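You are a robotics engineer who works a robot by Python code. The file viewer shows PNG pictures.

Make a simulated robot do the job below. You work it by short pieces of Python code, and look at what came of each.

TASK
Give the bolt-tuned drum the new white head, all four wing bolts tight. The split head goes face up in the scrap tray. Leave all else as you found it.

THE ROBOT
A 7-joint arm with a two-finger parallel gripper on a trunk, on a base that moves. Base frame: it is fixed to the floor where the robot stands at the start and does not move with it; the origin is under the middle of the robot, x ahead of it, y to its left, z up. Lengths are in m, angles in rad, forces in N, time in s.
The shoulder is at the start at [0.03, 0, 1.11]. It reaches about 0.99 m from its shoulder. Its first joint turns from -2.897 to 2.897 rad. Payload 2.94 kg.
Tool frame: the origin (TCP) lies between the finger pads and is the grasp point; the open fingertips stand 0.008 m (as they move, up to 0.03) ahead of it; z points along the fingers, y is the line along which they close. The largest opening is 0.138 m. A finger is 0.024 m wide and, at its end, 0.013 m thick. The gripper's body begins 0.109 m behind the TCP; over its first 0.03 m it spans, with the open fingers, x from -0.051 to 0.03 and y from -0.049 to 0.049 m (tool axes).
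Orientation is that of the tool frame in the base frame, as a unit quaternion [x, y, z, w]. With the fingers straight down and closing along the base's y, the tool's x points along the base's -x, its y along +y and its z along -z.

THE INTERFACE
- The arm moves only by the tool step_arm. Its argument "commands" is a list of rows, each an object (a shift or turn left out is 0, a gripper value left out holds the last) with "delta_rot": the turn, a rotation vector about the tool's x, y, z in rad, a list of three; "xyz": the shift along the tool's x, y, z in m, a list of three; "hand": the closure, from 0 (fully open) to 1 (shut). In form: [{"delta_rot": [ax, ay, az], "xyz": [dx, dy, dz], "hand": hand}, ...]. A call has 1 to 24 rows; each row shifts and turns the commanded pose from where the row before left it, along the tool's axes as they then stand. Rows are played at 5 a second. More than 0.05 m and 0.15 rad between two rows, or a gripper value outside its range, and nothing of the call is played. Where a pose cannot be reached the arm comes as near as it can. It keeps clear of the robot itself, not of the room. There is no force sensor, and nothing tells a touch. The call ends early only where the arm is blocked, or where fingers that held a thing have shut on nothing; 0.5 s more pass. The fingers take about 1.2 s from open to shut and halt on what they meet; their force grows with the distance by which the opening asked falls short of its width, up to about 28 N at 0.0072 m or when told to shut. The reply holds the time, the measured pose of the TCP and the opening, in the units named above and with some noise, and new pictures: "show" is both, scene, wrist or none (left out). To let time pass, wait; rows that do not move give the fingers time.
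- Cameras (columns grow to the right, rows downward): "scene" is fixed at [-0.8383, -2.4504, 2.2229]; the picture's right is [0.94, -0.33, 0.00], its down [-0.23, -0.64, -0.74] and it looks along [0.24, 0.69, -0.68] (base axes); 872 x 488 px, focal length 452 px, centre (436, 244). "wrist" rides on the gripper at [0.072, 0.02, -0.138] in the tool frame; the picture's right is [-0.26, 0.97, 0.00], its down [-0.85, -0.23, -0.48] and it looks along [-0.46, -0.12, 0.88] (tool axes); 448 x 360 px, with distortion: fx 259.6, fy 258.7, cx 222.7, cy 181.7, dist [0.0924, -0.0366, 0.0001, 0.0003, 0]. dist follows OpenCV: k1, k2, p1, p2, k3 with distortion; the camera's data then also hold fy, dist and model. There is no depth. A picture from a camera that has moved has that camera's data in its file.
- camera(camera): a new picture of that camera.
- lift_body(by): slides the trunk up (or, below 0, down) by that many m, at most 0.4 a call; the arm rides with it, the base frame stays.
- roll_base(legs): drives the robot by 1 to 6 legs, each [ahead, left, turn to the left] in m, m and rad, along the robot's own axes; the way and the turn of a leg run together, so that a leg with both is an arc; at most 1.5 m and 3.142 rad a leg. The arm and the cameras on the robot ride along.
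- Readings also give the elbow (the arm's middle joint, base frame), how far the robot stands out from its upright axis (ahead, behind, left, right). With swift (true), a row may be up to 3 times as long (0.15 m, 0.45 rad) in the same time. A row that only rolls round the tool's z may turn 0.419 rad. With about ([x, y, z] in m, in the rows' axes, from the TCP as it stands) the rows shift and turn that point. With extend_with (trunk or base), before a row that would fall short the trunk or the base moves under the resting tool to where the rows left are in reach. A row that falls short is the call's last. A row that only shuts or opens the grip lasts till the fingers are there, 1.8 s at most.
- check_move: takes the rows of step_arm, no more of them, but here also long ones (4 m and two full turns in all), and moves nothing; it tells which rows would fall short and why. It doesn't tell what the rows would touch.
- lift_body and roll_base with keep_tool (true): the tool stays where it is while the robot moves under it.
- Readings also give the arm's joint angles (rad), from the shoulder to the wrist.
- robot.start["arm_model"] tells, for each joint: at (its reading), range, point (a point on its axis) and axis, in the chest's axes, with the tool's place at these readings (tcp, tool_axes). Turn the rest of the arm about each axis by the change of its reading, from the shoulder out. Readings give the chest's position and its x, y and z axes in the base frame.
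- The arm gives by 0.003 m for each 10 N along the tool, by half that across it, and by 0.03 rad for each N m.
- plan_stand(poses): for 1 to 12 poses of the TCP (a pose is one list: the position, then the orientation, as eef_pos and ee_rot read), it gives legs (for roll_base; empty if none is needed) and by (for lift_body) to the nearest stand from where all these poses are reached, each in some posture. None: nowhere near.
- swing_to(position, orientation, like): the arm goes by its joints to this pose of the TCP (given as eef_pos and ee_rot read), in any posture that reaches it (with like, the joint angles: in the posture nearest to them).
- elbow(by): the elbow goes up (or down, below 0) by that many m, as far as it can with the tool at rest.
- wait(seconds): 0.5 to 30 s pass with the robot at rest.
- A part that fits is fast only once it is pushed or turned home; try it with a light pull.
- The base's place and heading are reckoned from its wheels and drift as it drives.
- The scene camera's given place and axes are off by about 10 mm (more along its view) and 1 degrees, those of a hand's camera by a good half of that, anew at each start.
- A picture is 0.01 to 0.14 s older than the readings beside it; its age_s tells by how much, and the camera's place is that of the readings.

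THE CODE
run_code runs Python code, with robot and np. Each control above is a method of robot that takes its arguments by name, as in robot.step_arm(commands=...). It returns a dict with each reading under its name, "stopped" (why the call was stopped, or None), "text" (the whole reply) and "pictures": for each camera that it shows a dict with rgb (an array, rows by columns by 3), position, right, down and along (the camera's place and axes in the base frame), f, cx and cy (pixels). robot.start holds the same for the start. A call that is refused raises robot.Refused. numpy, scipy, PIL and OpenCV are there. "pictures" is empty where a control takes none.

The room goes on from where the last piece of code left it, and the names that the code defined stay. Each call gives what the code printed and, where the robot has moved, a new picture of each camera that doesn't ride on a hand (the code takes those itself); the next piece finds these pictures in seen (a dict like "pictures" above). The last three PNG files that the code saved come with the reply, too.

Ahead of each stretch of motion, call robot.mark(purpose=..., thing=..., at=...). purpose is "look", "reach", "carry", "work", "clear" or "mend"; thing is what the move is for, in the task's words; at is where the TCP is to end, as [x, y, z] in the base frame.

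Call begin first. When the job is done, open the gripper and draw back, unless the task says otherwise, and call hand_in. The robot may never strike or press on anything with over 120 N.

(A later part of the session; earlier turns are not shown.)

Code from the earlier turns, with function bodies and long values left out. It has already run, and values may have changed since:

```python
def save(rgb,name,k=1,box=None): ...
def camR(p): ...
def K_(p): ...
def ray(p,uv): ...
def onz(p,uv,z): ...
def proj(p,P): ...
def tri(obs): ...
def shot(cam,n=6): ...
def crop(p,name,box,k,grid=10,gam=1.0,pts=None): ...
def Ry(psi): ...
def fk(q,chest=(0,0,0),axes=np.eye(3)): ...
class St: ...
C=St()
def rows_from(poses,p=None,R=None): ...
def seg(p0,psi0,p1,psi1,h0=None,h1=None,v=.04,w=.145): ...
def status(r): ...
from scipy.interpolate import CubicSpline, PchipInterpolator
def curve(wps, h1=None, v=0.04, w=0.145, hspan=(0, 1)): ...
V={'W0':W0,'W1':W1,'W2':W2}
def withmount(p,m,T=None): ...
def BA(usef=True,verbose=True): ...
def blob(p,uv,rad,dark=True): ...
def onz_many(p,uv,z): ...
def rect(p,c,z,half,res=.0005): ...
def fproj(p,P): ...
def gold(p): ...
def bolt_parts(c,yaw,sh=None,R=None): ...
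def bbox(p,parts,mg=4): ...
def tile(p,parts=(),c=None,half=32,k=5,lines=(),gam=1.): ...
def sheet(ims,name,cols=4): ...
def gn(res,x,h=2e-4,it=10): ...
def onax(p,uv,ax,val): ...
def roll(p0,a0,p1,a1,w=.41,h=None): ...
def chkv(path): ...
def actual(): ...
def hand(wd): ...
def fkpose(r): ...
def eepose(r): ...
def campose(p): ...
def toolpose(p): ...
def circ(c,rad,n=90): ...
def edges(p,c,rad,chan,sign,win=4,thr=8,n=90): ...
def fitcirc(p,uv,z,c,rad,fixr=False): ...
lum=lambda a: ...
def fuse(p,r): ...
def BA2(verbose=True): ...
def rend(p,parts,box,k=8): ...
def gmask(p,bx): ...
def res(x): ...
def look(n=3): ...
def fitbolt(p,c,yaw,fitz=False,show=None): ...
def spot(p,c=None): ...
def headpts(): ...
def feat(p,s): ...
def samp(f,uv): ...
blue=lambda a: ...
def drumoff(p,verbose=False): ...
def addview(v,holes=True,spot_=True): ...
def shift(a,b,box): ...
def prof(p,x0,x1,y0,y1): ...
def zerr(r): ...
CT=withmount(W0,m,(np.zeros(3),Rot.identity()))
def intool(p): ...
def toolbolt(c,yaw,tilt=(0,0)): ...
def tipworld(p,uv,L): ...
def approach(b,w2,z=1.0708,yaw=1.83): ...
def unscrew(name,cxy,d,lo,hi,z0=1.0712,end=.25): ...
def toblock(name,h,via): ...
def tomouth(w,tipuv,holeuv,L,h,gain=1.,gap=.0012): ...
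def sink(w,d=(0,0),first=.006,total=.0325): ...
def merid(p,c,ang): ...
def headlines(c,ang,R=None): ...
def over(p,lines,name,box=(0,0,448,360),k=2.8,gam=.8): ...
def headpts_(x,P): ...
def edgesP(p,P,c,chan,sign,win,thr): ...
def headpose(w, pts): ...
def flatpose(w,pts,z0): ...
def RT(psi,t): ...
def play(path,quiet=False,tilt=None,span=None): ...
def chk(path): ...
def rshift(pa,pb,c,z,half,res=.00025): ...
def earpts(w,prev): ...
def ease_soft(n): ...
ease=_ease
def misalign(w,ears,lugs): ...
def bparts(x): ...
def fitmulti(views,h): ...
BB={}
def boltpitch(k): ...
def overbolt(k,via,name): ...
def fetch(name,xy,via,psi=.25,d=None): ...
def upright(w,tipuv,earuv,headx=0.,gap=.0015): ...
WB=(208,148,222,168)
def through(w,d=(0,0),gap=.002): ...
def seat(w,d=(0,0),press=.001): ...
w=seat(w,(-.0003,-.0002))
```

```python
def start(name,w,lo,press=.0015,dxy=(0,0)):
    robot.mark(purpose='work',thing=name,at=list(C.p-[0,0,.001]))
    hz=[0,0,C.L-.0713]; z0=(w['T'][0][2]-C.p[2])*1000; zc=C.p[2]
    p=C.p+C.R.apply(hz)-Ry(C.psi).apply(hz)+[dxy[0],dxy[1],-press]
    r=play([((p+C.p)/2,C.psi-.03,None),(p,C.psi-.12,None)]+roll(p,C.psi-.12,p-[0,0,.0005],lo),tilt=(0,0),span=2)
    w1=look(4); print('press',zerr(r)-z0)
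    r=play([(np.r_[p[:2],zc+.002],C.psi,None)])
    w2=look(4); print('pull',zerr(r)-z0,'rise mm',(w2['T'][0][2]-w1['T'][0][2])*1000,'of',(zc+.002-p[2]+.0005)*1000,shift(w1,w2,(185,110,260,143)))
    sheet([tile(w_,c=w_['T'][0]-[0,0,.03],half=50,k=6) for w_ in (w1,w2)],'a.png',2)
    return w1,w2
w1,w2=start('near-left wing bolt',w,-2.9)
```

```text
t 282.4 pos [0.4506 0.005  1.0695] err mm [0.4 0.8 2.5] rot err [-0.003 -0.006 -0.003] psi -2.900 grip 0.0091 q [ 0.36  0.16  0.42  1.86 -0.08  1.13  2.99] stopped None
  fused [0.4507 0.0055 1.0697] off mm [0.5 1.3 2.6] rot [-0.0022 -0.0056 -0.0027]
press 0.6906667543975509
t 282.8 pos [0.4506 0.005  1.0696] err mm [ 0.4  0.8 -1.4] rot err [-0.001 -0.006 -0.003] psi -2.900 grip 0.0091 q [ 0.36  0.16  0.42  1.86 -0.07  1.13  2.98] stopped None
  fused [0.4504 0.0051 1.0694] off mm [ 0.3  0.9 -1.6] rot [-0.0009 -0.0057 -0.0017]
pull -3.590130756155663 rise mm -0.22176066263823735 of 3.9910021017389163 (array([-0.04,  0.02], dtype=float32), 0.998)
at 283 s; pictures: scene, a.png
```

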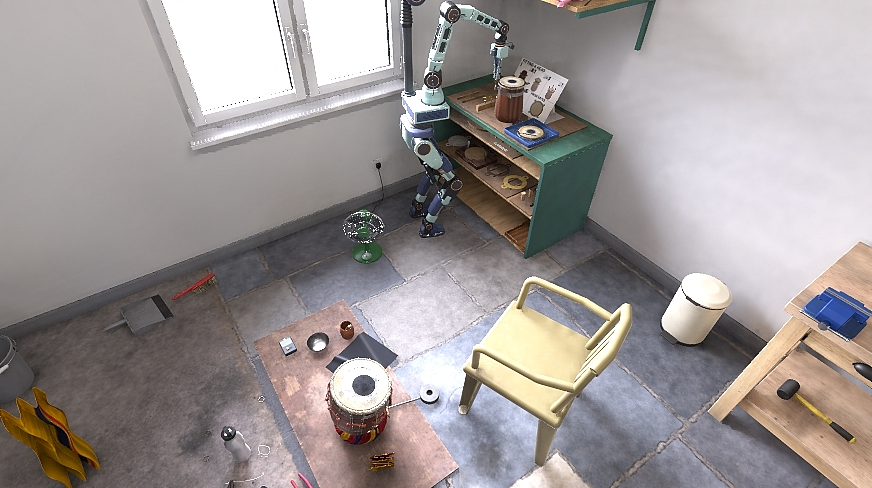

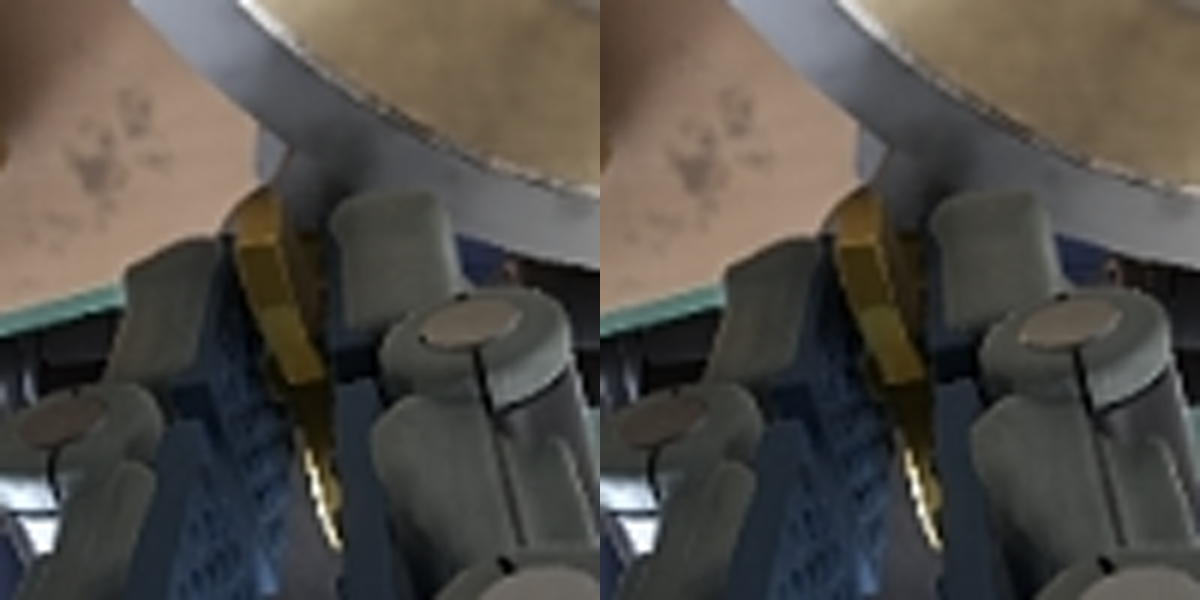

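```python
WING={}; CMD={}
def letgo(key,name):
    robot.mark(purpose='clear',thing=name,at=list(C.p+[0,0,.04]))
    p=C.p-[0,0,.002]
    r=play([(p,C.psi,None),(p,C.psi,hand(.028))])
    w=look(6); WING[key]=C.psi+.13; CMD[key]=C.p.copy(); V['go'+key]=w; return w
def boltpitch(k): return 0.
def chk(path):
    print(robot.check_move(commands=rows_from([(P,RT(a,C.tilt),h) for P,a,h in (path if len(path)<=24 else path[::-1][::2][::-1])]))['text'])
w=letgo('bNL','near-left wing bolt')
C.p=C.p+[0,.001,.001]
w,d=overbolt('h2',[(C.p+[0,0,.03],C.psi+.05),([.448,.08,1.11],-1.0)],'second wing bolt')
```

```text
t 283.8 pos [0.4516 0.0047 1.0696] err mm [1.4 0.5 0.6] rot err [-0.001 -0.006 -0.003] psi -2.900 grip 0.0281 q [ 0.36  0.16  0.41  1.86 -0.07  1.13  2.98] stopped None
  fused [0.4507 0.0046 1.0694] off mm [0.5 0.4 0.3] rot [-0.0005 -0.0046 -0.0024]
every row is in reach
t 289.1 pos [0.4453 0.124  1.0205] err mm [-1.4  1.8 -0.6] rot err [-0.002 -0.002 -0.001] psi 0.240 grip 0.0281 q [ 0.43  0.34  0.85  1.89 -0.3   1.04  0.31] stopped None
t 290.2 pos [0.449  0.123  0.9012] err mm [ 1.8  0.5 -0.8] rot err [-0.002 -0.    -0.003] psi 0.240 grip 0.0281 q [ 0.3   0.55  0.71  2.   -0.51  0.77  0.49] stopped None
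  fused [0.4487 0.1228 0.901 ] off mm [ 1.5  0.2 -1. ] rot [-0.0012 -0.0003 -0.0045]
[0.4464 0.1217 0.864 ] 0.1801722519635382 [ -2.2966  -1.0064 -20.5438]
t 291.1 pos [0.4454 0.122  0.8823] err mm [0.5 0.5 0.8] rot err [-0.002 -0.002 -0.003] psi 0.240 grip 0.0281 q [ 0.27  0.58  0.68  2.02 -0.55  0.72  0.52] stopped None
  fused [0.4449 0.1221 0.882 ] off mm [-0.   0.6  0.6] rot [-0.0006 -0.0024 -0.0034]
[0.4463 0.1219 0.864 ] 0.17586318666112383 [ 1.4047 -0.2116 -1.5472]
at 291 s; pictures: scene, a.png
```

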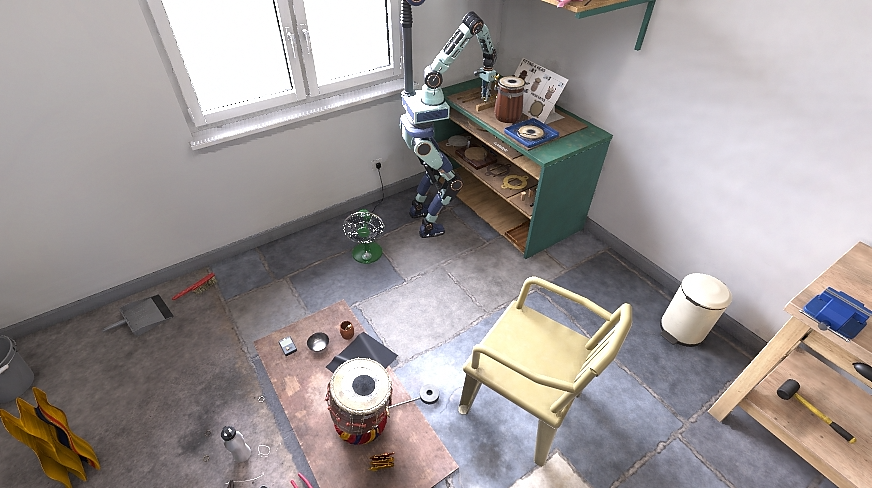

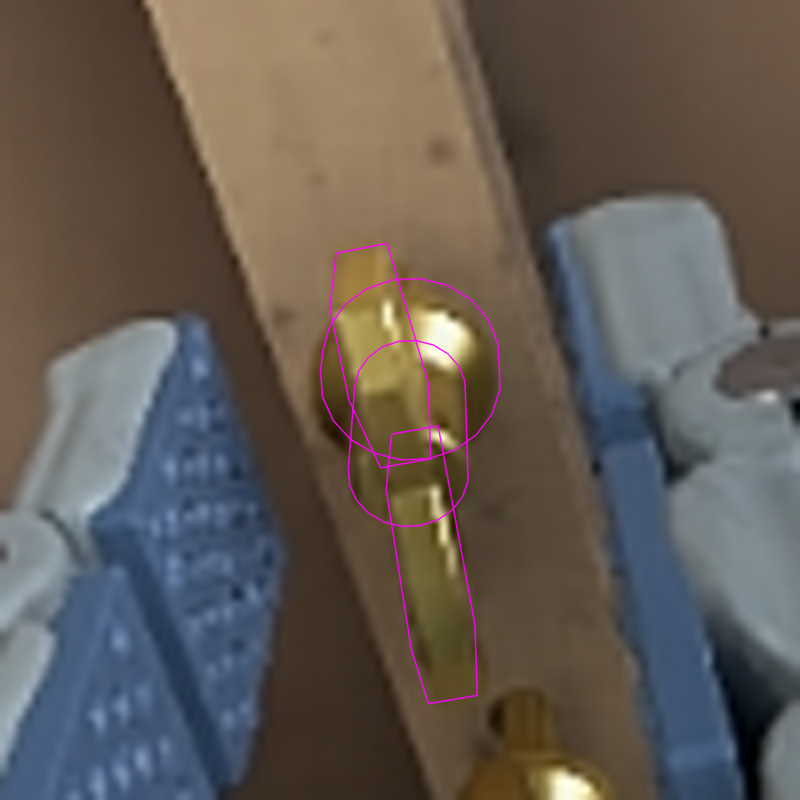

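```python
w=fetch('second wing bolt',(.6185,-.0932),[([.47,.10,1.14],.85),([.56,-.01,1.165],1.25)],psi=1.5,d=np.array([.0012,-.0012,-.0013]))
```

```text
t 292.0 pos [0.4456 0.1211 0.8792] err mm [-0.5  0.8 -1. ] rot err [-0.002 -0.002 -0.003] psi 0.240 grip 0.0093 q [ 0.28  0.59  0.7   2.02 -0.57  0.73  0.53] stopped None
  fused [0.4453 0.1211 0.8797] off mm [-0.8  0.7 -0.4] rot [-0.0016 -0.002  -0.0037]
L 0.08701241949659619
t 296.3 pos [ 0.619  -0.0928  1.1253] err mm [0.5 0.4 0.3] rot err [-0.004 -0.001 -0.003] psi 1.500 grip 0.0093 q [ 0.58  0.8   0.98  0.96 -0.64  1.64 -1.34] stopped None
  fused [ 0.6189 -0.0926  1.126 ] off mm [0.4 0.6 1. ] rot [-0.0048 -0.0017 -0.0023]
at 296 s; pictures: scene, a.png
```

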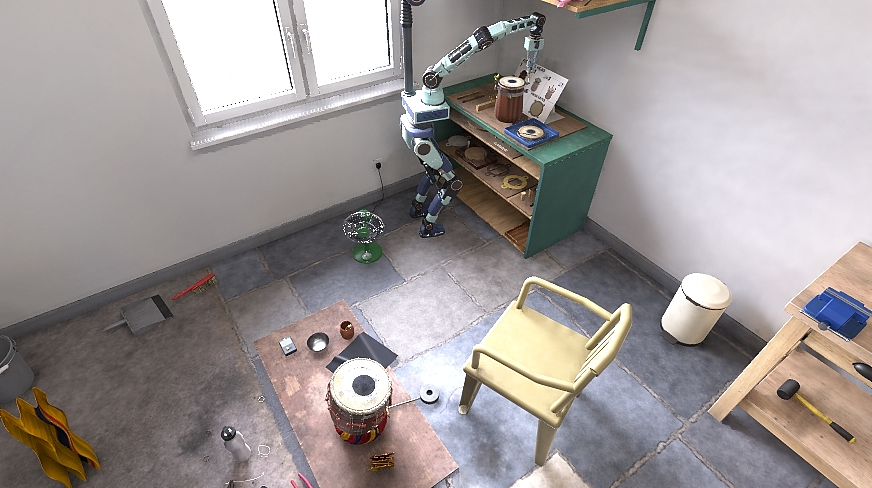

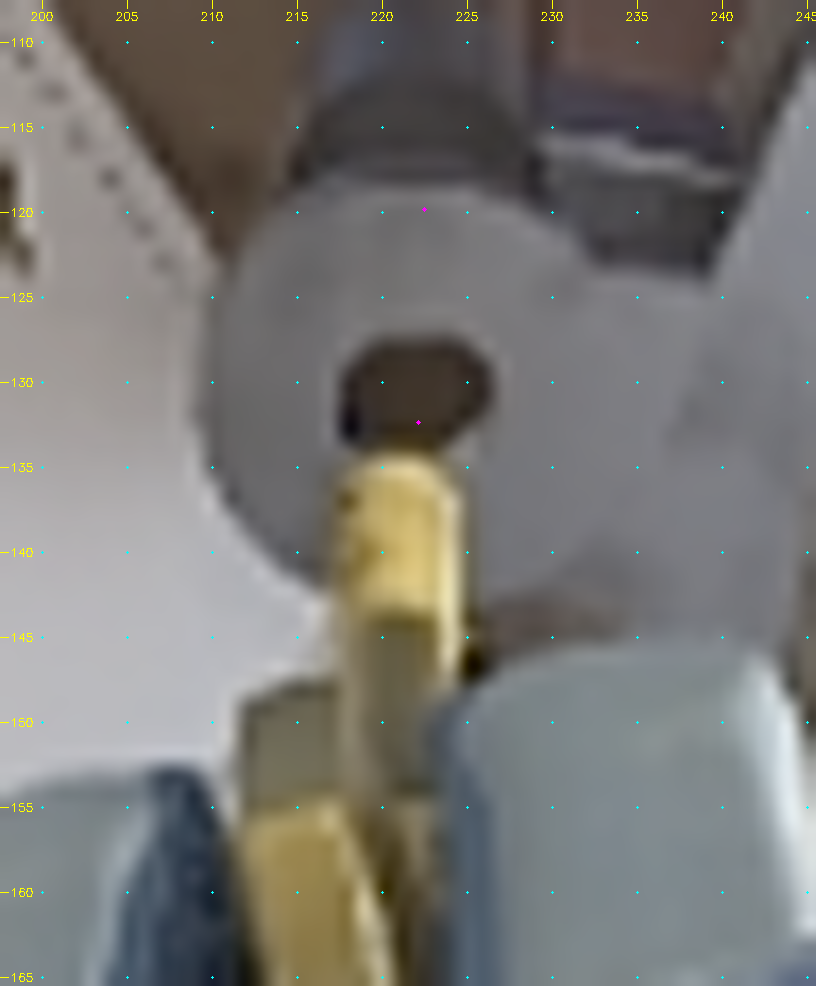

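```python
w=upright(w,(221.1,137.2),(222,131.3),headx=-.0009)
```

```text
tip [-1.1399 -0.7147 87.0124] tilt [-0.0086  0.0034] d [-1.5201 -2.2076 -7.9822]
t 297.2 pos [ 0.6159 -0.0942  1.1193] err mm [-1.8  1.   0.8] rot err [ 0.    -0.    -0.001] psi 1.500 grip 0.0093 q [ 0.59  0.81  0.97  0.97 -0.64  1.64 -1.34] stopped None
  fused [ 0.617  -0.0947  1.1194] off mm [-0.8  0.5  0.9] rot [ 0.0007 -0.0003 -0.0024]
at 297 s; pictures: scene, a.png
```

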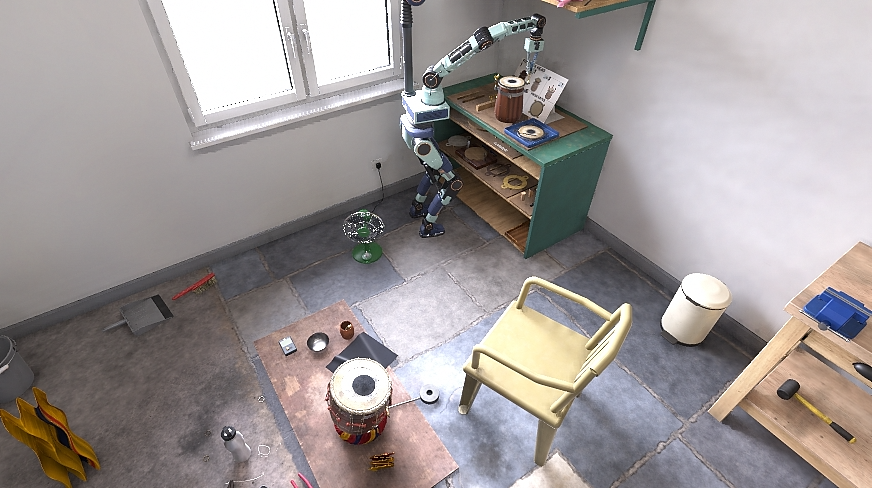

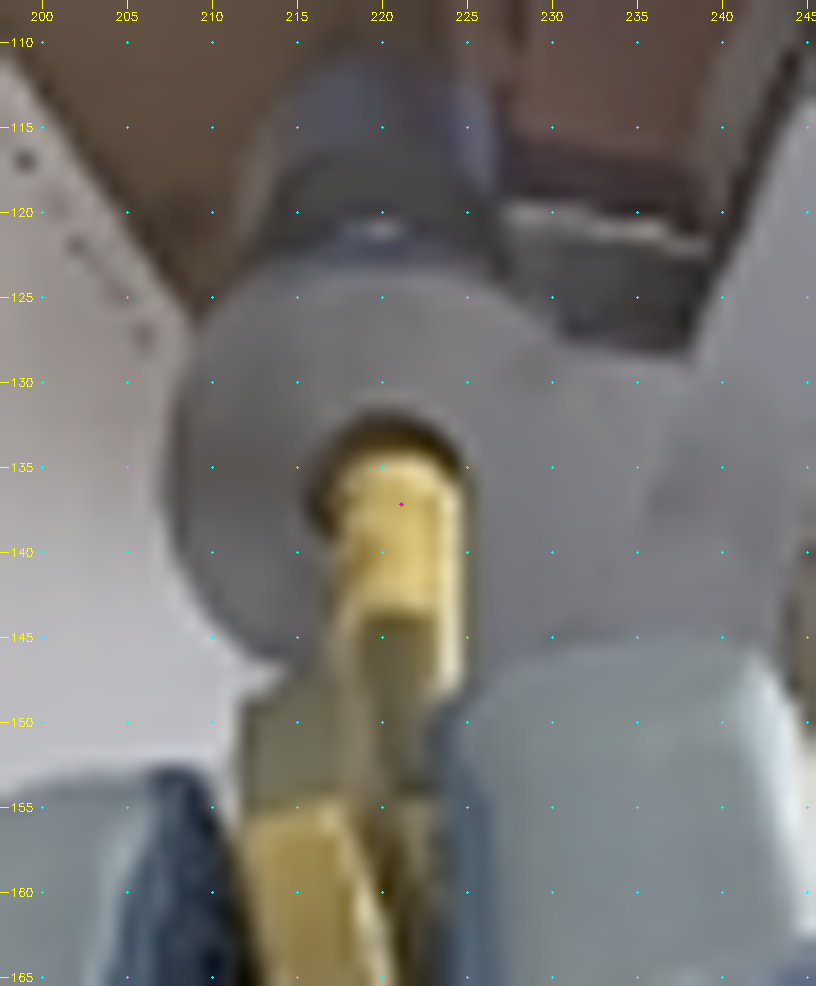

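```python
def offs(w,uv,z):
    d=onz(w,uv,z)-(w['T'][0]+w['T'][1].apply(C.tip)); print('offset mm',d*1000); return d[:2]
w=through(w,offs(w,(220.2,136.0),1.031))
```

```text
offset mm [ 0.5331 -0.8056 -1.4013]
t 298.1 pos [ 0.6181 -0.096   1.1119] err mm [-0.2 -0.   0.4] rot err [ 0.002 -0.002 -0.004] psi 1.500 grip 0.0093 q [ 0.6   0.81  0.97  0.98 -0.64  1.62 -1.34] stopped None
  fused [ 0.6185 -0.0956  1.1123] off mm [0.2 0.3 0.8] rot [ 0.0013 -0.002  -0.0029]
-0.15608222578755715 (array([-0.04, -0.01], dtype=float32), 0.992)
t 299.5 pos [ 0.6182 -0.0962  1.0796] err mm [-0.1 -0.2 -0. ] rot err [ 0.002 -0.002 -0.004] psi 1.500 grip 0.0093 q [ 0.63  0.83  0.99  1.07 -0.67  1.54 -1.3 ] stopped None
  fused [ 0.6182 -0.0965  1.0793] off mm [-0.1 -0.5 -0.3] rot [ 0.0014 -0.0027 -0.0037]
at 300 s; pictures: scene, a.png
```

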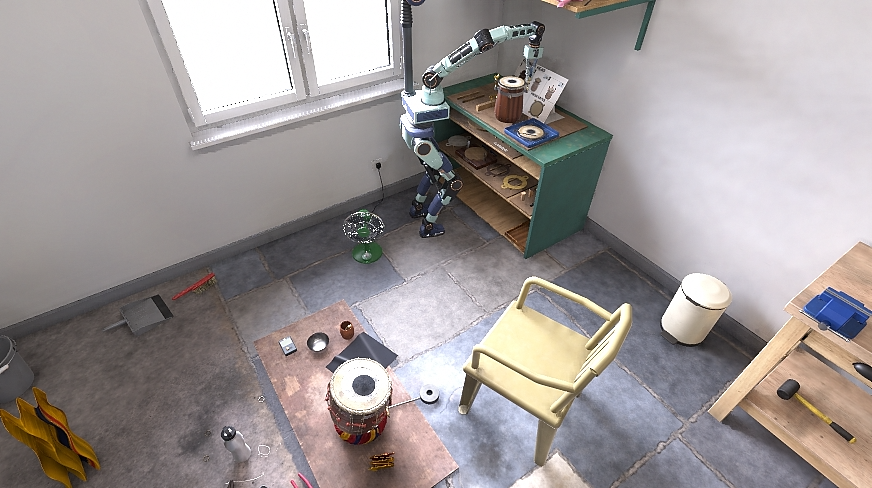

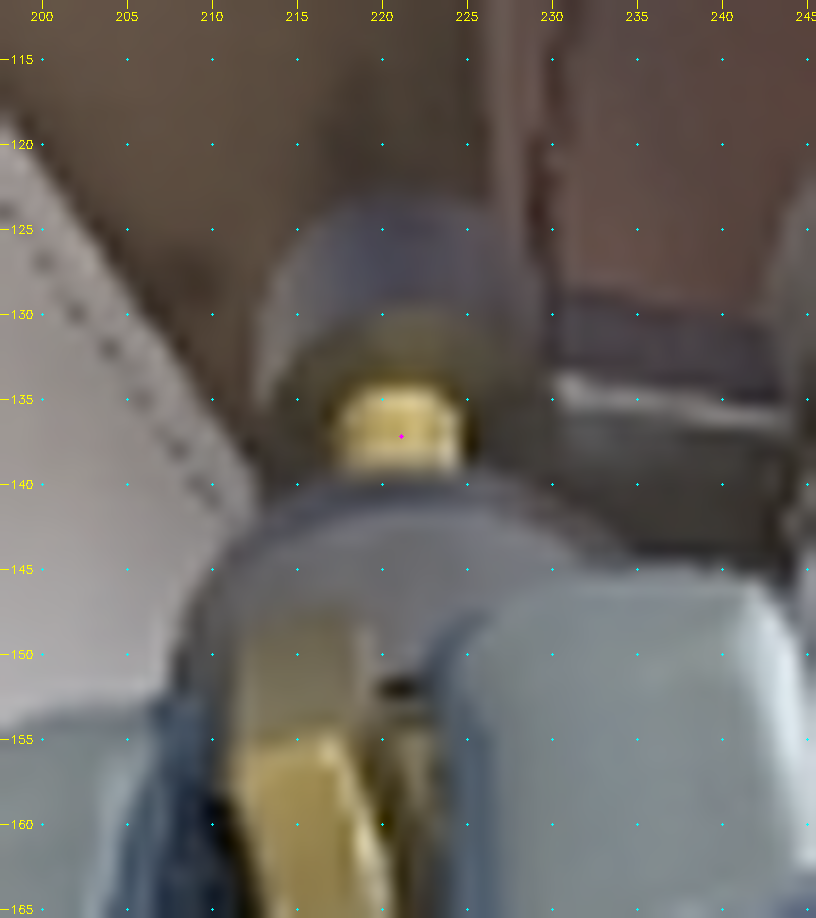

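```python
w_prev=w
d=offs(w,(221.7,138.0),.9915)
r=play([(C.p+[d[0]*1.1,d[1]*1.1,0],C.psi,None)])
w=look(6); s_=shift(w_prev,w,(210,120,240,133)); print(s_)
d=offs(w,np.array((221.7,138.0))+s_[0],.9915)
w=seat(w,d*.8)
```

```text
offset mm [-0.1474  1.1118 -0.8118]
t 300.0 pos [ 0.6197 -0.0949  1.0797] err mm [ 1.6 -0.1  0.1] rot err [ 0.    -0.    -0.004] psi 1.500 grip 0.0093 q [ 0.63  0.83  0.99  1.07 -0.67  1.54 -1.3 ] stopped None
  fused [ 0.6188 -0.0948  1.08  ] off mm [ 0.7 -0.1  0.4] rot [ 0.0006 -0.0011 -0.0032]
(array([-0.11, -1.26], dtype=float32), 0.899)
offset mm [-0.3573  0.2423 -1.4935]
t 301.3 pos [ 0.6189 -0.0943  1.0717] err mm [1.1 0.3 0.7] rot err [ 0.002 -0.002 -0.004] psi 1.500 grip 0.0093 q [ 0.64  0.84  0.98  1.1  -0.67  1.52 -1.3 ] stopped None
  fused [ 0.6183 -0.0949  1.071 ] off mm [ 0.4 -0.3 -0.1] rot [ 0.0017 -0.0022 -0.0038]
press -0.43576204850026556 above thread start mm -1.4614127668888255 (array([-0.23, -0.4 ], dtype=float32), 0.934)
at 301 s; pictures: scene, a.png
```

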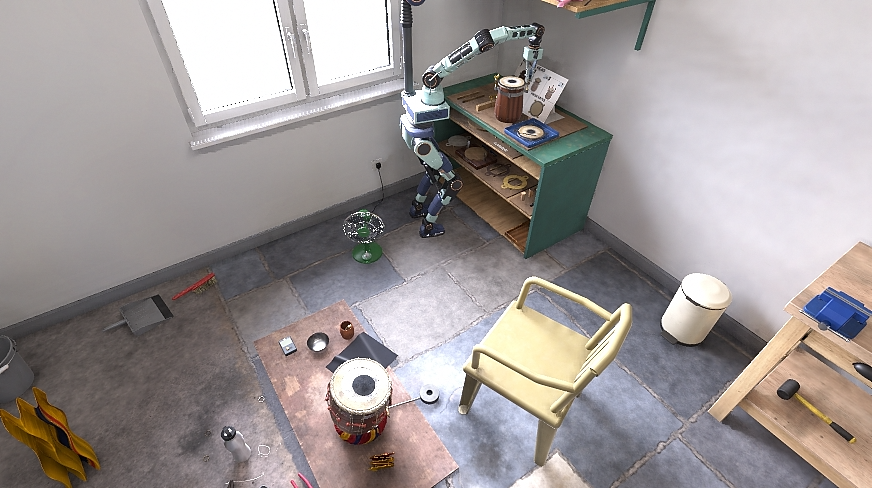

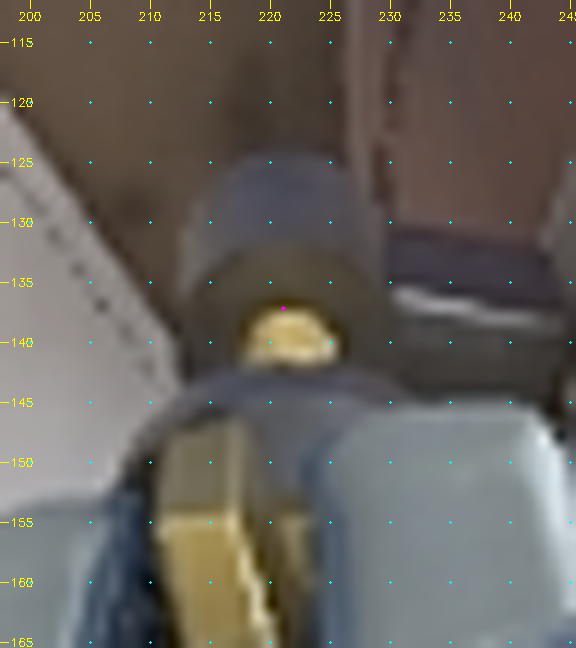

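```python
w1,w2=start('far-right wing bolt',w,-3.05,dxy=(.0002,.0007))
```

```text
t 304.6 pos [ 0.6206 -0.0932  1.07  ] err mm [2.7 0.7 1. ] rot err [-0.002 -0.008 -0.002] psi -3.050 grip 0.0093 q [ 0.21  0.65  0.09  1.12 -0.06  1.37  2.93] stopped None
  fused [ 0.6196 -0.0937  1.0699] off mm [1.7 0.2 0.9] rot [-0.0023 -0.0083 -0.0009]
press 0.662737135587177
t 304.9 pos [ 0.6207 -0.0932  1.07  ] err mm [ 2.8  0.7 -3. ] rot err [-0.002 -0.006  0.   ] psi -3.050 grip 0.0093 q [ 0.21  0.65  0.09  1.12 -0.06  1.37  2.93] stopped None
  fused [ 0.6202 -0.0931  1.0702] off mm [ 2.4  0.8 -2.8] rot [-0.0019 -0.0054  0.001 ]
pull -2.8418430953591756 rise mm 0.3444273128576647 of 3.9993270464467323 (array([ 0.01, -0.11], dtype=float32), 0.992)
at 305 s; pictures: scene, a.png
```

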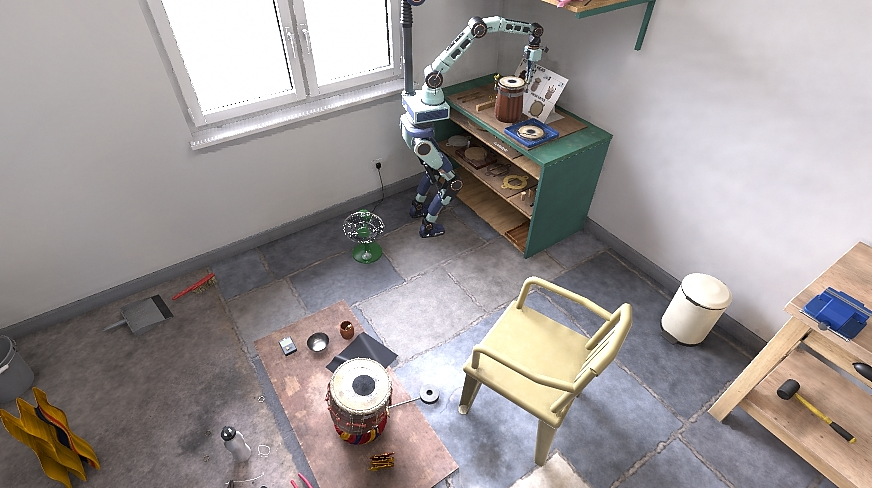

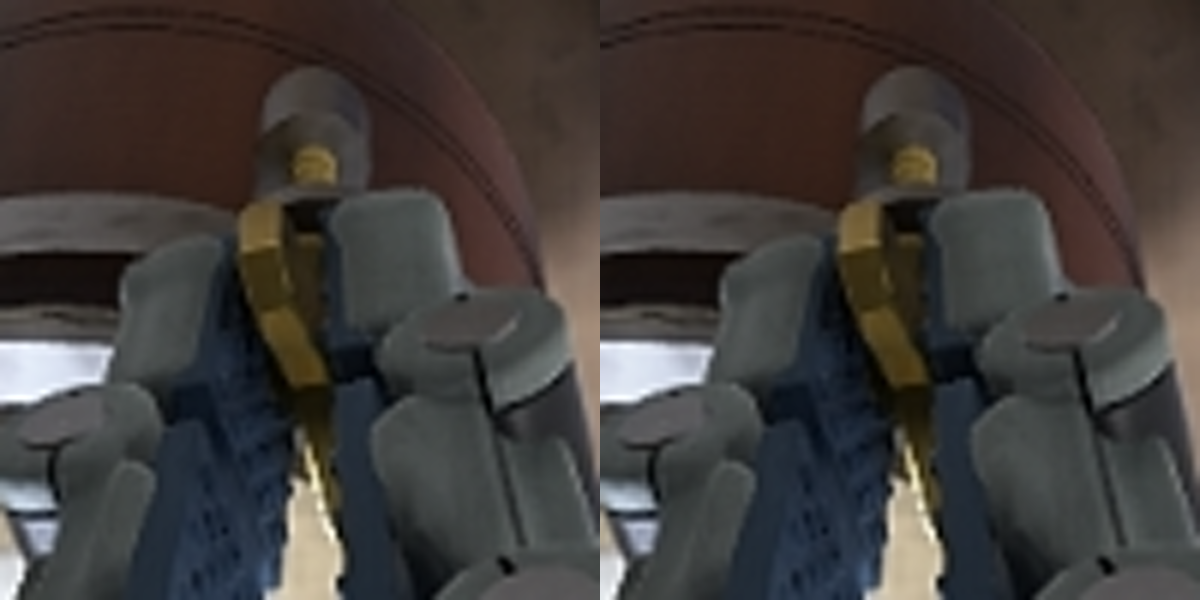

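```python
def lin_yaw(via,psi1,n=None,h1=None):
    # positions along a smooth curve, yaw spread evenly over the whole way
    P=np.array([C.p]+list(via)); t=np.r_[0,np.cumsum(np.linalg.norm(np.diff(P,axis=0),axis=1))]; f=PchipInterpolator(t,P)
    n=max(int(np.ceil(abs(psi1-C.psi)/.149))+1,int(np.ceil(t[-1]/.04))+2)
    s=ease(n); a=np.r_[0,np.arange(1,n)/(n-1)]
    if np.linalg.norm(f(s[0]*t[-1])-C.p)<.012: s=.012/t[-1]+(s-s[0])/(1-s[0])*(1-.012/t[-1])
    return [(f(si*t[-1]),C.psi+(psi1-C.psi)*ai,h1) for si,ai in zip(s,a)]
def overbolt(k,via,name):
    x=BB[k]; c=np.r_[x[:2]-[.001,0],.864]
    robot.mark(purpose='reach',thing=name,at=[c[0],c[1],.8805])
    pa=lin_yaw(via+[[c[0],c[1],1.03],[c[0],c[1],.902]],.24)
    chk(pa); print(len(pa)); r=play(pa)
    w=look(4); cc,yw,cs=fitbolt(w,c,.22)
    ax=w['T'][0]+w['T'][1].apply([0,0,.0165]); d=cc-ax; print(cc,yw,d*1000)
    r=play(seg(C.p,C.psi,C.p+d*[.8,.8,1],C.psi,v=.012))
    w=look(4); cc,yw,cs=fitbolt(w,c,.22,show='b.png')
    ax=w['T'][0]+w['T'][1].apply([0,0,.0165]); d=cc-ax; print(cc,yw,d*1000)
    return w,d
w=letgo('bFR','far-right wing bolt')
w,d=overbolt('h3',[C.p+[0,0,.035],[.56,.02,1.125],[.50,.12,1.09]],'third wing bolt')
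if np.abs(d).max()<.003:
    w=fetch('third wing bolt',(.4848,-.1283),[([.495,.10,1.15],.25),([.495,-.01,1.175],.25),([.487,-.105,1.165],.25)],psi=.25,d=d*.85 if np.abs(d[:2]).max()>.0005 else None)
```

```text
t 305.7 pos [ 0.6179 -0.0941  1.0727] err mm [ 0.  -0.2  1.7] rot err [-0.004 -0.008 -0.002] psi -3.050 grip 0.0279 q [ 0.21  0.65  0.09  1.12 -0.06  1.37  2.92] stopped None
  fused [ 0.6183 -0.0941  1.0724] off mm [ 0.4 -0.2  1.4] rot [-0.0025 -0.0082  0.0006]
every row is in reach
24
t 311.0 pos [0.4956 0.1312 0.9025] err mm [ 1.1 -1.3  0.5] rot err [-0.002 -0.     0.001] psi 0.240 grip 0.0279 q [ 0.27  0.66  0.72  1.83 -0.56  0.87  0.48] stopped None
  fused [0.4954 0.1315 0.9018] off mm [ 0.8 -1.  -0.2] rot [-0.0027 -0.0023  0.0008]
[0.4942 0.1317 0.864 ] 0.21583170735098353 [ -1.2203   0.219  -21.3118]
t 311.8 pos [0.4937 0.1313 0.8812] err mm [ 0.2 -1.4  0.5] rot err [-0.002 -0.     0.001] psi 0.240 grip 0.0279 q [ 0.25  0.69  0.69  1.84 -0.59  0.82  0.51] stopped None
  fused [0.4936 0.1313 0.8803] off mm [ 0.1 -1.4 -0.4] rot [-0.0029 -0.0013  0.0013]
[0.4942 0.1318 0.864 ] 0.20487003750058408 [0.6014 0.6049 0.2214]
t 312.7 pos [0.4965 0.1313 0.8805] err mm [ 2.4 -1.9 -0.4] rot err [-0.002 -0.     0.001] psi 0.240 grip 0.0093 q [ 0.24  0.7   0.69  1.84 -0.59  0.83  0.5 ] stopped None
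  fused [0.4956 0.1315 0.8803] off mm [ 1.5 -1.6 -0.5] rot [-0.0032 -0.0013  0.0018]
L 0.08762796142311
t 316.9 pos [ 0.4845 -0.1272  1.126 ] err mm [-0.3  1.1  0.4] rot err [-0.004 -0.     0.003] psi 0.250 grip 0.0093 q [ 0.91  0.34  0.83  1.56 -0.26  1.35 -0.31] stopped None
  fused [ 0.4843 -0.1276  1.1256] off mm [-0.5  0.7 -0.1] rot [-0.0041  0.0004  0.0022]
at 317 s; pictures: scene, b.png, a.png
```

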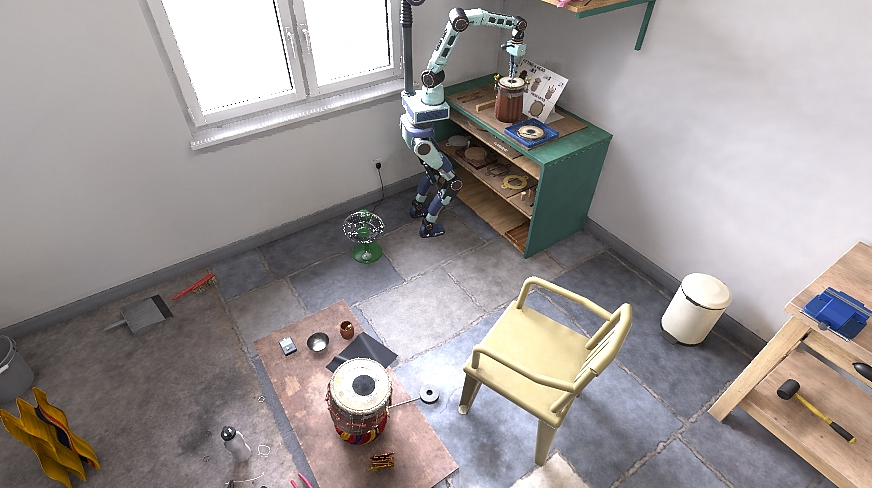

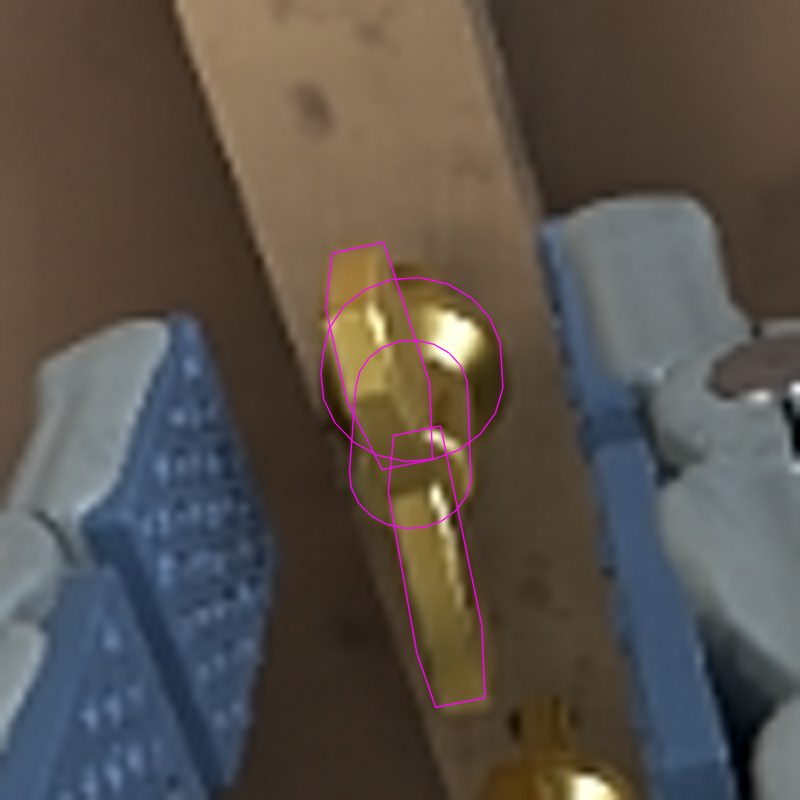

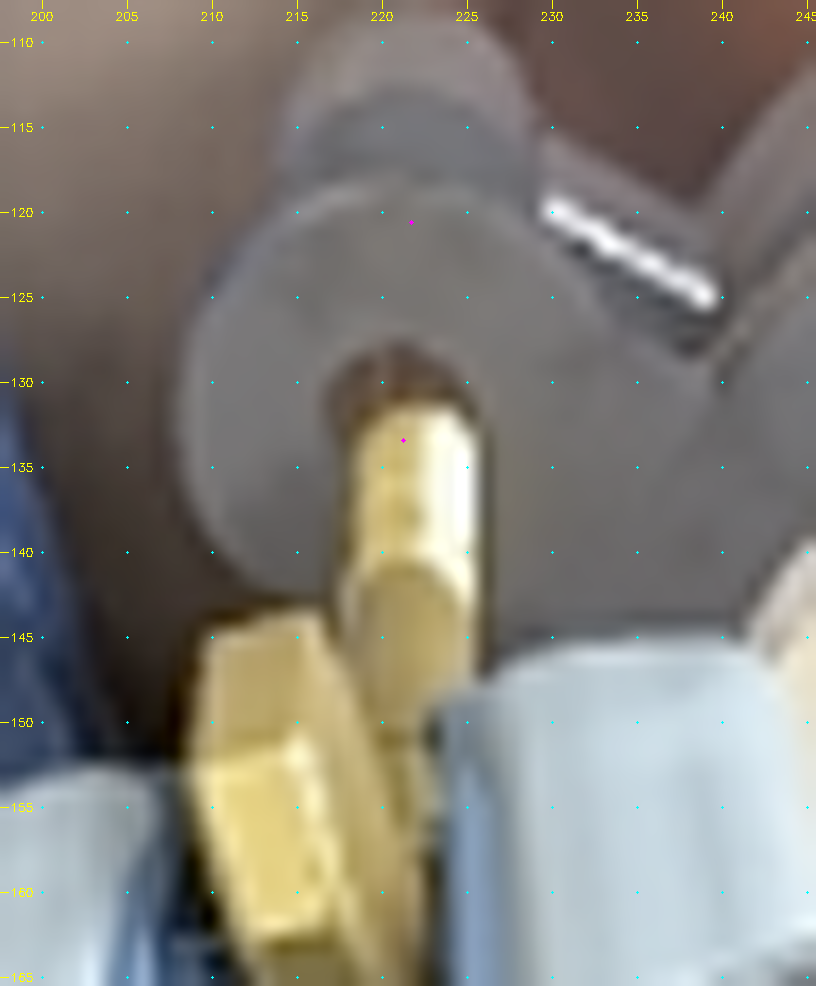

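```python
w=upright(w,(222,134.5),(221.1,131.9),headx=.0009)
```

```text
tip [ 0.7621  0.5954 87.628 ] tilt [0.0098 0.0019] d [ 0.0107 -0.8515 -6.9443]
t 317.6 pos [ 0.4854 -0.1286  1.1212] err mm [ 0.6 -0.3  1. ] rot err [-0.006 -0.003  0.001] psi 0.250 grip 0.0093 q [ 0.91  0.34  0.82  1.58 -0.27  1.33 -0.3 ] stopped None
  fused [ 0.485  -0.1289  1.1209] off mm [ 0.2 -0.6  0.7] rot [-0.0048 -0.0038  0.0012]
at 318 s; pictures: scene, a.png
```

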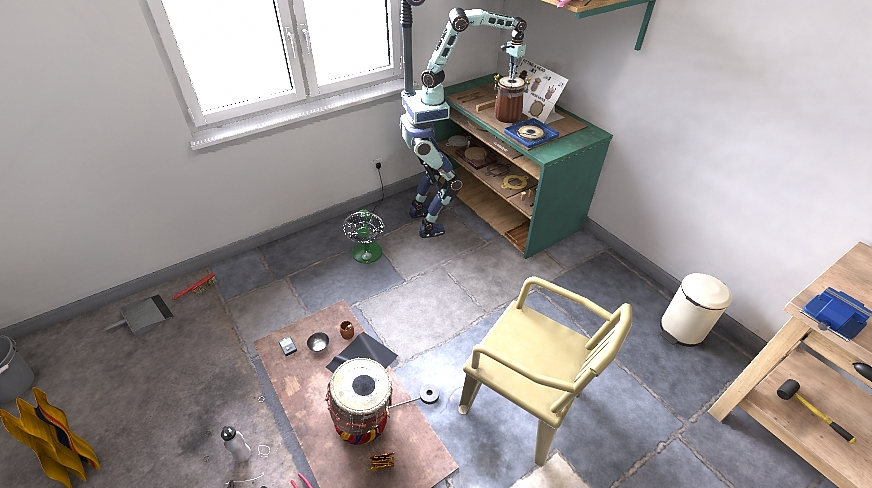

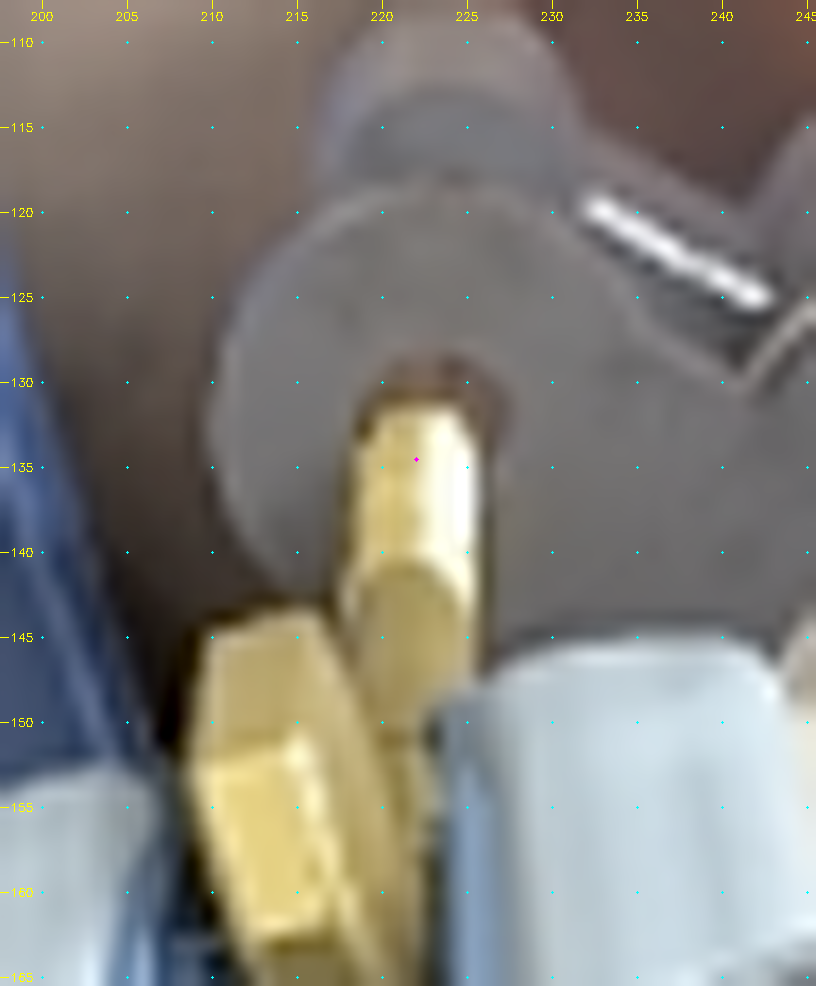

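```python
def nudge(w,uv,z,box,gain=1.,dz=0.):
    d=offs(w,uv,z)
    r=play([(C.p+[d[0]*gain,d[1]*gain,dz],C.psi,None)])
    w2=look(6); s_=shift(w,w2,box); print(s_); uv=np.array(uv)+s_[0]
    return w2,offs(w2,uv,z),uv
w,d,uv=nudge(w,(223.1,132.5),1.031,(210,112,244,128),dz=-.0007)
if np.abs(d).max()<.0009: w=through(w,d*.7)
```

```text
offset mm [-0.9811  0.9107 -2.2749]
t 318.3 pos [ 0.4845 -0.1279  1.1202] err mm [ 0.7 -0.5  0.7] rot err [-0.006 -0.003  0.001] psi 0.250 grip 0.0093 q [ 0.91  0.34  0.82  1.58 -0.27  1.33 -0.3 ] stopped None
  fused [ 0.4841 -0.1275  1.1198] off mm [ 0.4 -0.2  0.3] rot [-0.006 -0.004  0.002]
(array([-1.49,  0.72], dtype=float32), 0.985)
offset mm [-0.7277 -0.3473 -1.1753]
t 319.3 pos [ 0.4846 -0.128   1.1146] err mm [ 1.3 -0.4  2.1] rot err [-0.006 -0.003  0.001] psi 0.250 grip 0.0093 q [ 0.91  0.34  0.82  1.6  -0.27  1.31 -0.3 ] stopped None
  fused [ 0.4835 -0.1285  1.114 ] off mm [ 0.2 -0.9  1.5] rot [-0.0053 -0.0038  0.0018]
0.8744377204596976 (array([0.  , 0.02], dtype=float32), 1.0)
t 320.5 pos [ 0.4837 -0.1281  1.0823] err mm [ 0.4 -0.5  1.5] rot err [-0.006 -0.003 -0.001] psi 0.250 grip 0.0093 q [ 0.9   0.36  0.8   1.66 -0.29  1.23 -0.29] stopped None
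  fused [ 0.4833 -0.1288  1.0823] off mm [ 0.  -1.2  1.5] rot [-0.0054 -0.0042 -0.0003]
at 321 s; pictures: scene, a.png
```

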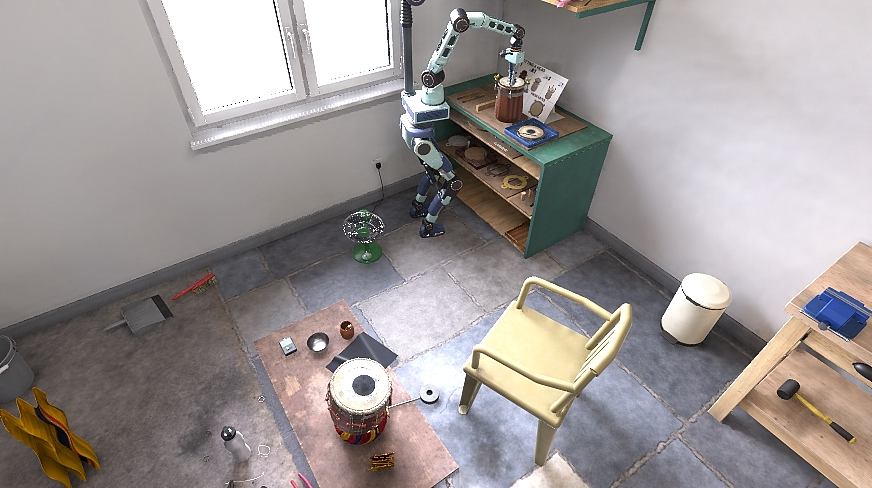

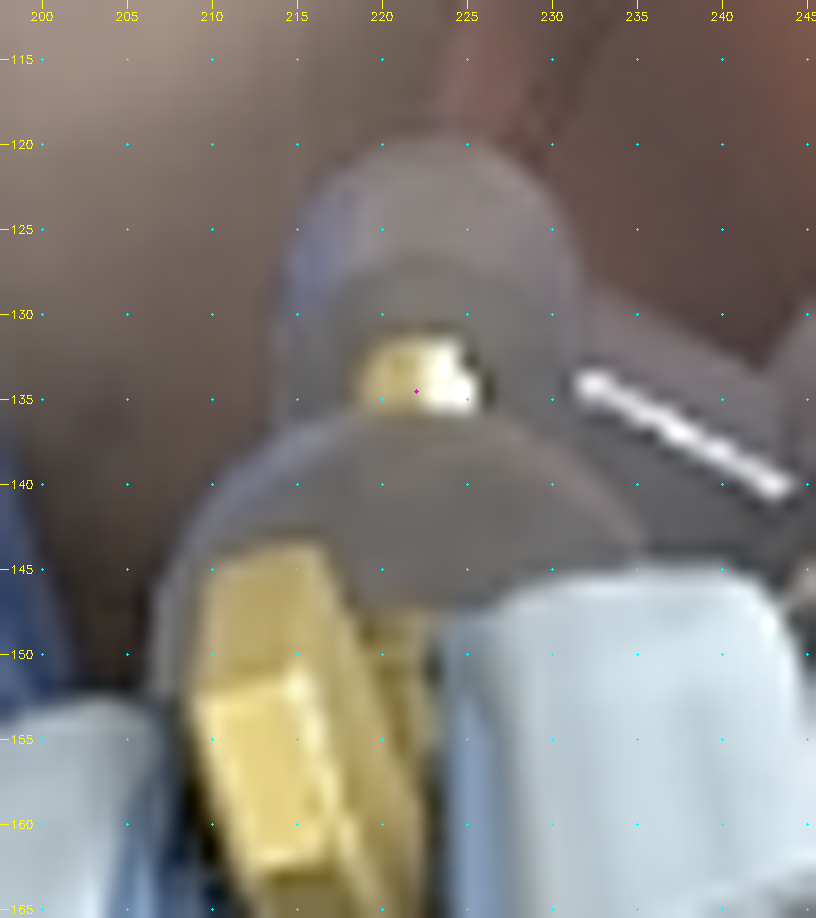

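```python
w,d,uv=nudge(w,(222.8,134.9),.9915,(210,116,244,130),dz=-.0015)
if np.abs(d).max()<.0009: w=seat(w,d*.8)
```

```text
offset mm [ 1.4825  0.6008 -3.2146]
t 321.1 pos [ 0.4864 -0.1273  1.082 ] err mm [ 1.6 -0.3  2.7] rot err [-0.006 -0.001 -0.001] psi 0.250 grip 0.0093 q [ 0.89  0.36  0.8   1.66 -0.29  1.23 -0.28] stopped None
  fused [ 0.4851 -0.1277  1.0809] off mm [ 0.3 -0.7  1.6] rot [-0.0054 -0.002  -0.0006]
(array([-0.98, -1.56], dtype=float32), 0.997)
offset mm [-0.4129 -0.184  -1.7925]
t 322.4 pos [ 0.4856 -0.1286  1.0723] err mm [ 1.2 -1.4  1.9] rot err [-0.002  0.001  0.001] psi 0.250 grip 0.0093 q [ 0.89  0.37  0.79  1.68 -0.3   1.21 -0.28] stopped None
  fused [ 0.4845 -0.1285  1.0719] off mm [ 0.  -1.3  1.5] rot [-0.0033  0.0012  0.001 ]
press -0.5655709799643471 above thread start mm -1.1129390231710001 (array([-0.02, -0.1 ], dtype=float32), 0.997)
at 322 s; pictures: scene, a.png
```

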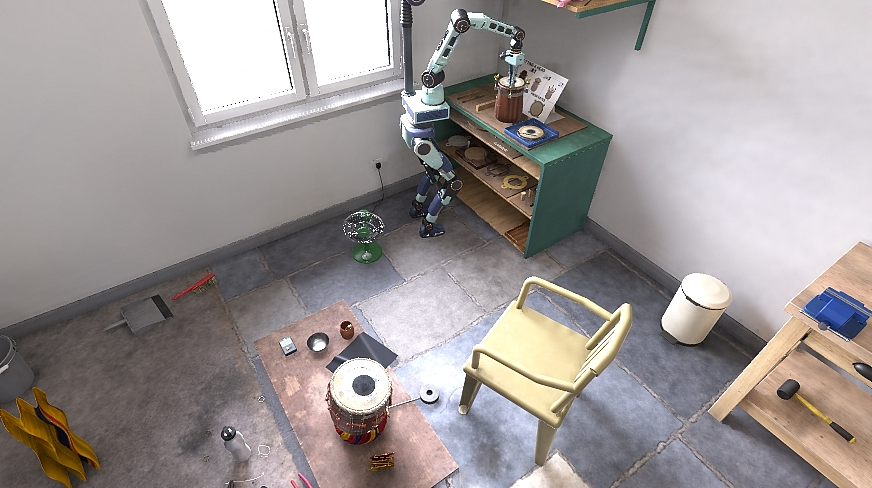

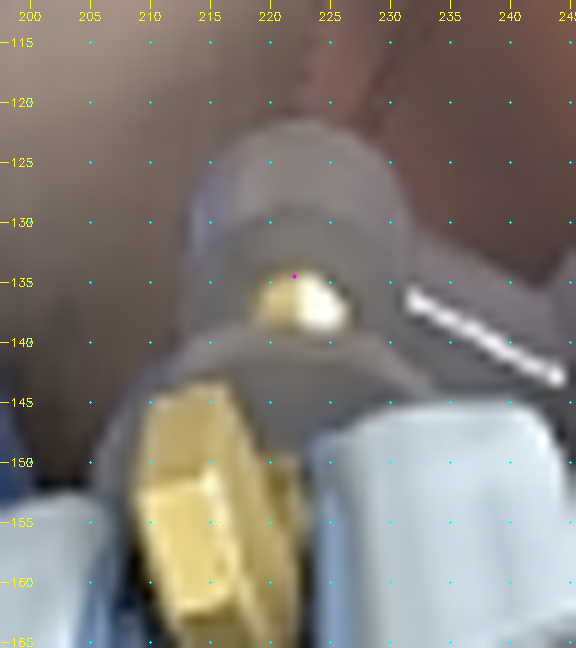

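```python
w1,w2=start('near-right wing bolt',w,-3.1,dxy=(-.0004,-.0004))
held=(w2['T'][0][2]-w1['T'][0][2])<.0013
if held:
    w=letgo('bNR','near-right wing bolt')
    w,d=overbolt('h4',[C.p+[0,0,.035],[.51,.0,1.13],[.54,.135,1.095]],'fourth wing bolt')
    if np.abs(d).max()<.003:
        w=fetch('fourth wing bolt',(.5828,.0405),[([.548,.125,1.14],.1)],psi=0.,d=d*.7 if np.abs(d[:2]).max()>.0007 else None)
```

```text
t 325.2 pos [ 0.4841 -0.1292  1.0715] err mm [ 0.1 -1.5  3.1] rot err [ 0.    -0.004 -0.004] psi -3.100 grip 0.0093 q [ 0.44  0.29  0.21  1.68 -0.06  1.18  2.88] stopped None
  fused [ 0.4838 -0.1289  1.0712] off mm [-0.2 -1.2  2.8] rot [ 0.0009 -0.0045 -0.0022]
press 1.0950341382023332
t 325.5 pos [ 0.4841 -0.1292  1.0715] err mm [ 0.1 -1.5 -0.9] rot err [ 0.002 -0.002 -0.004] psi -3.100 grip 0.0093 q [ 0.44  0.29  0.2   1.68 -0.06  1.18  2.88] stopped None
  fused [ 0.4836 -0.1289  1.0711] off mm [-0.4 -1.2 -1.3] rot [ 0.0019 -0.0017 -0.0022]
pull -2.984509671295932 rise mm -0.05719523649960756 of 3.999192878282598 (array([-0.08, -0.06], dtype=float32), 0.994)
t 326.2 pos [ 0.4842 -0.1293  1.0718] err mm [ 0.2 -1.6  1.4] rot err [ 0.    -0.004 -0.004] psi -3.100 grip 0.0282 q [ 0.44  0.29  0.2   1.68 -0.06  1.18  2.88] stopped None
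  fused [ 0.4839 -0.129   1.0714] off mm [-0.1 -1.3  1. ] rot [ 0.0008 -0.0037 -0.0022]
every row is in reach
24
t 331.4 pos [0.5419 0.1439 0.901 ] err mm [-0.  -1.5 -1. ] rot err [-0.004  0.003  0.001] psi 0.240 grip 0.0282 q [ 0.28  0.82  0.82  1.63 -0.69  1.01  0.53] stopped None
  fused [0.542  0.1437 0.9009] off mm [ 0.  -1.7 -1.1] rot [-0.005   0.0032  0.0004]
[0.5428 0.1439 0.864 ] 0.23354507054919688 [  0.9063   0.2688 -20.3534]
t 332.1 pos [0.5423 0.1441 0.8817] err mm [-0.4 -1.5  0.1] rot err [-0.004  0.003 -0.005] psi 0.240 grip 0.0282 q [ 0.26  0.85  0.79  1.64 -0.71  0.97  0.54] stopped None
  fused [0.5424 0.1432 0.8815] off mm [-0.2 -2.4 -0.2] rot [-0.0052  0.003  -0.0042]
[0.5425 0.1436 0.864 ] 0.23065970278345177 [ 0.1183  0.3933 -0.9825]
t 332.8 pos [0.5423 0.1441 0.8815] err mm [-0.4 -1.5 -0.1] rot err [-0.004  0.003 -0.005] psi 0.240 grip 0.0092 q [ 0.26  0.85  0.79  1.64 -0.71  0.97  0.54] stopped None
  fused [0.5424 0.1433 0.8814] off mm [-0.2 -2.4 -0.2] rot [-0.0052  0.003  -0.0043]
L 0.08870517227539018
t 336.3 pos [0.5831 0.0402 1.1261] err mm [ 0.3 -0.3 -0.6] rot err [-0.004  0.002  0.   ] psi 0.000 grip 0.0092 q [ 0.44  0.63  0.89  1.2  -0.48  1.52  0.37] stopped None
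  fused [0.5826 0.0396 1.1256] off mm [-0.2 -0.9 -1.1] rot [-0.0033  0.0009  0.0006]
at 336 s; pictures: scene, b.png, a.png
```

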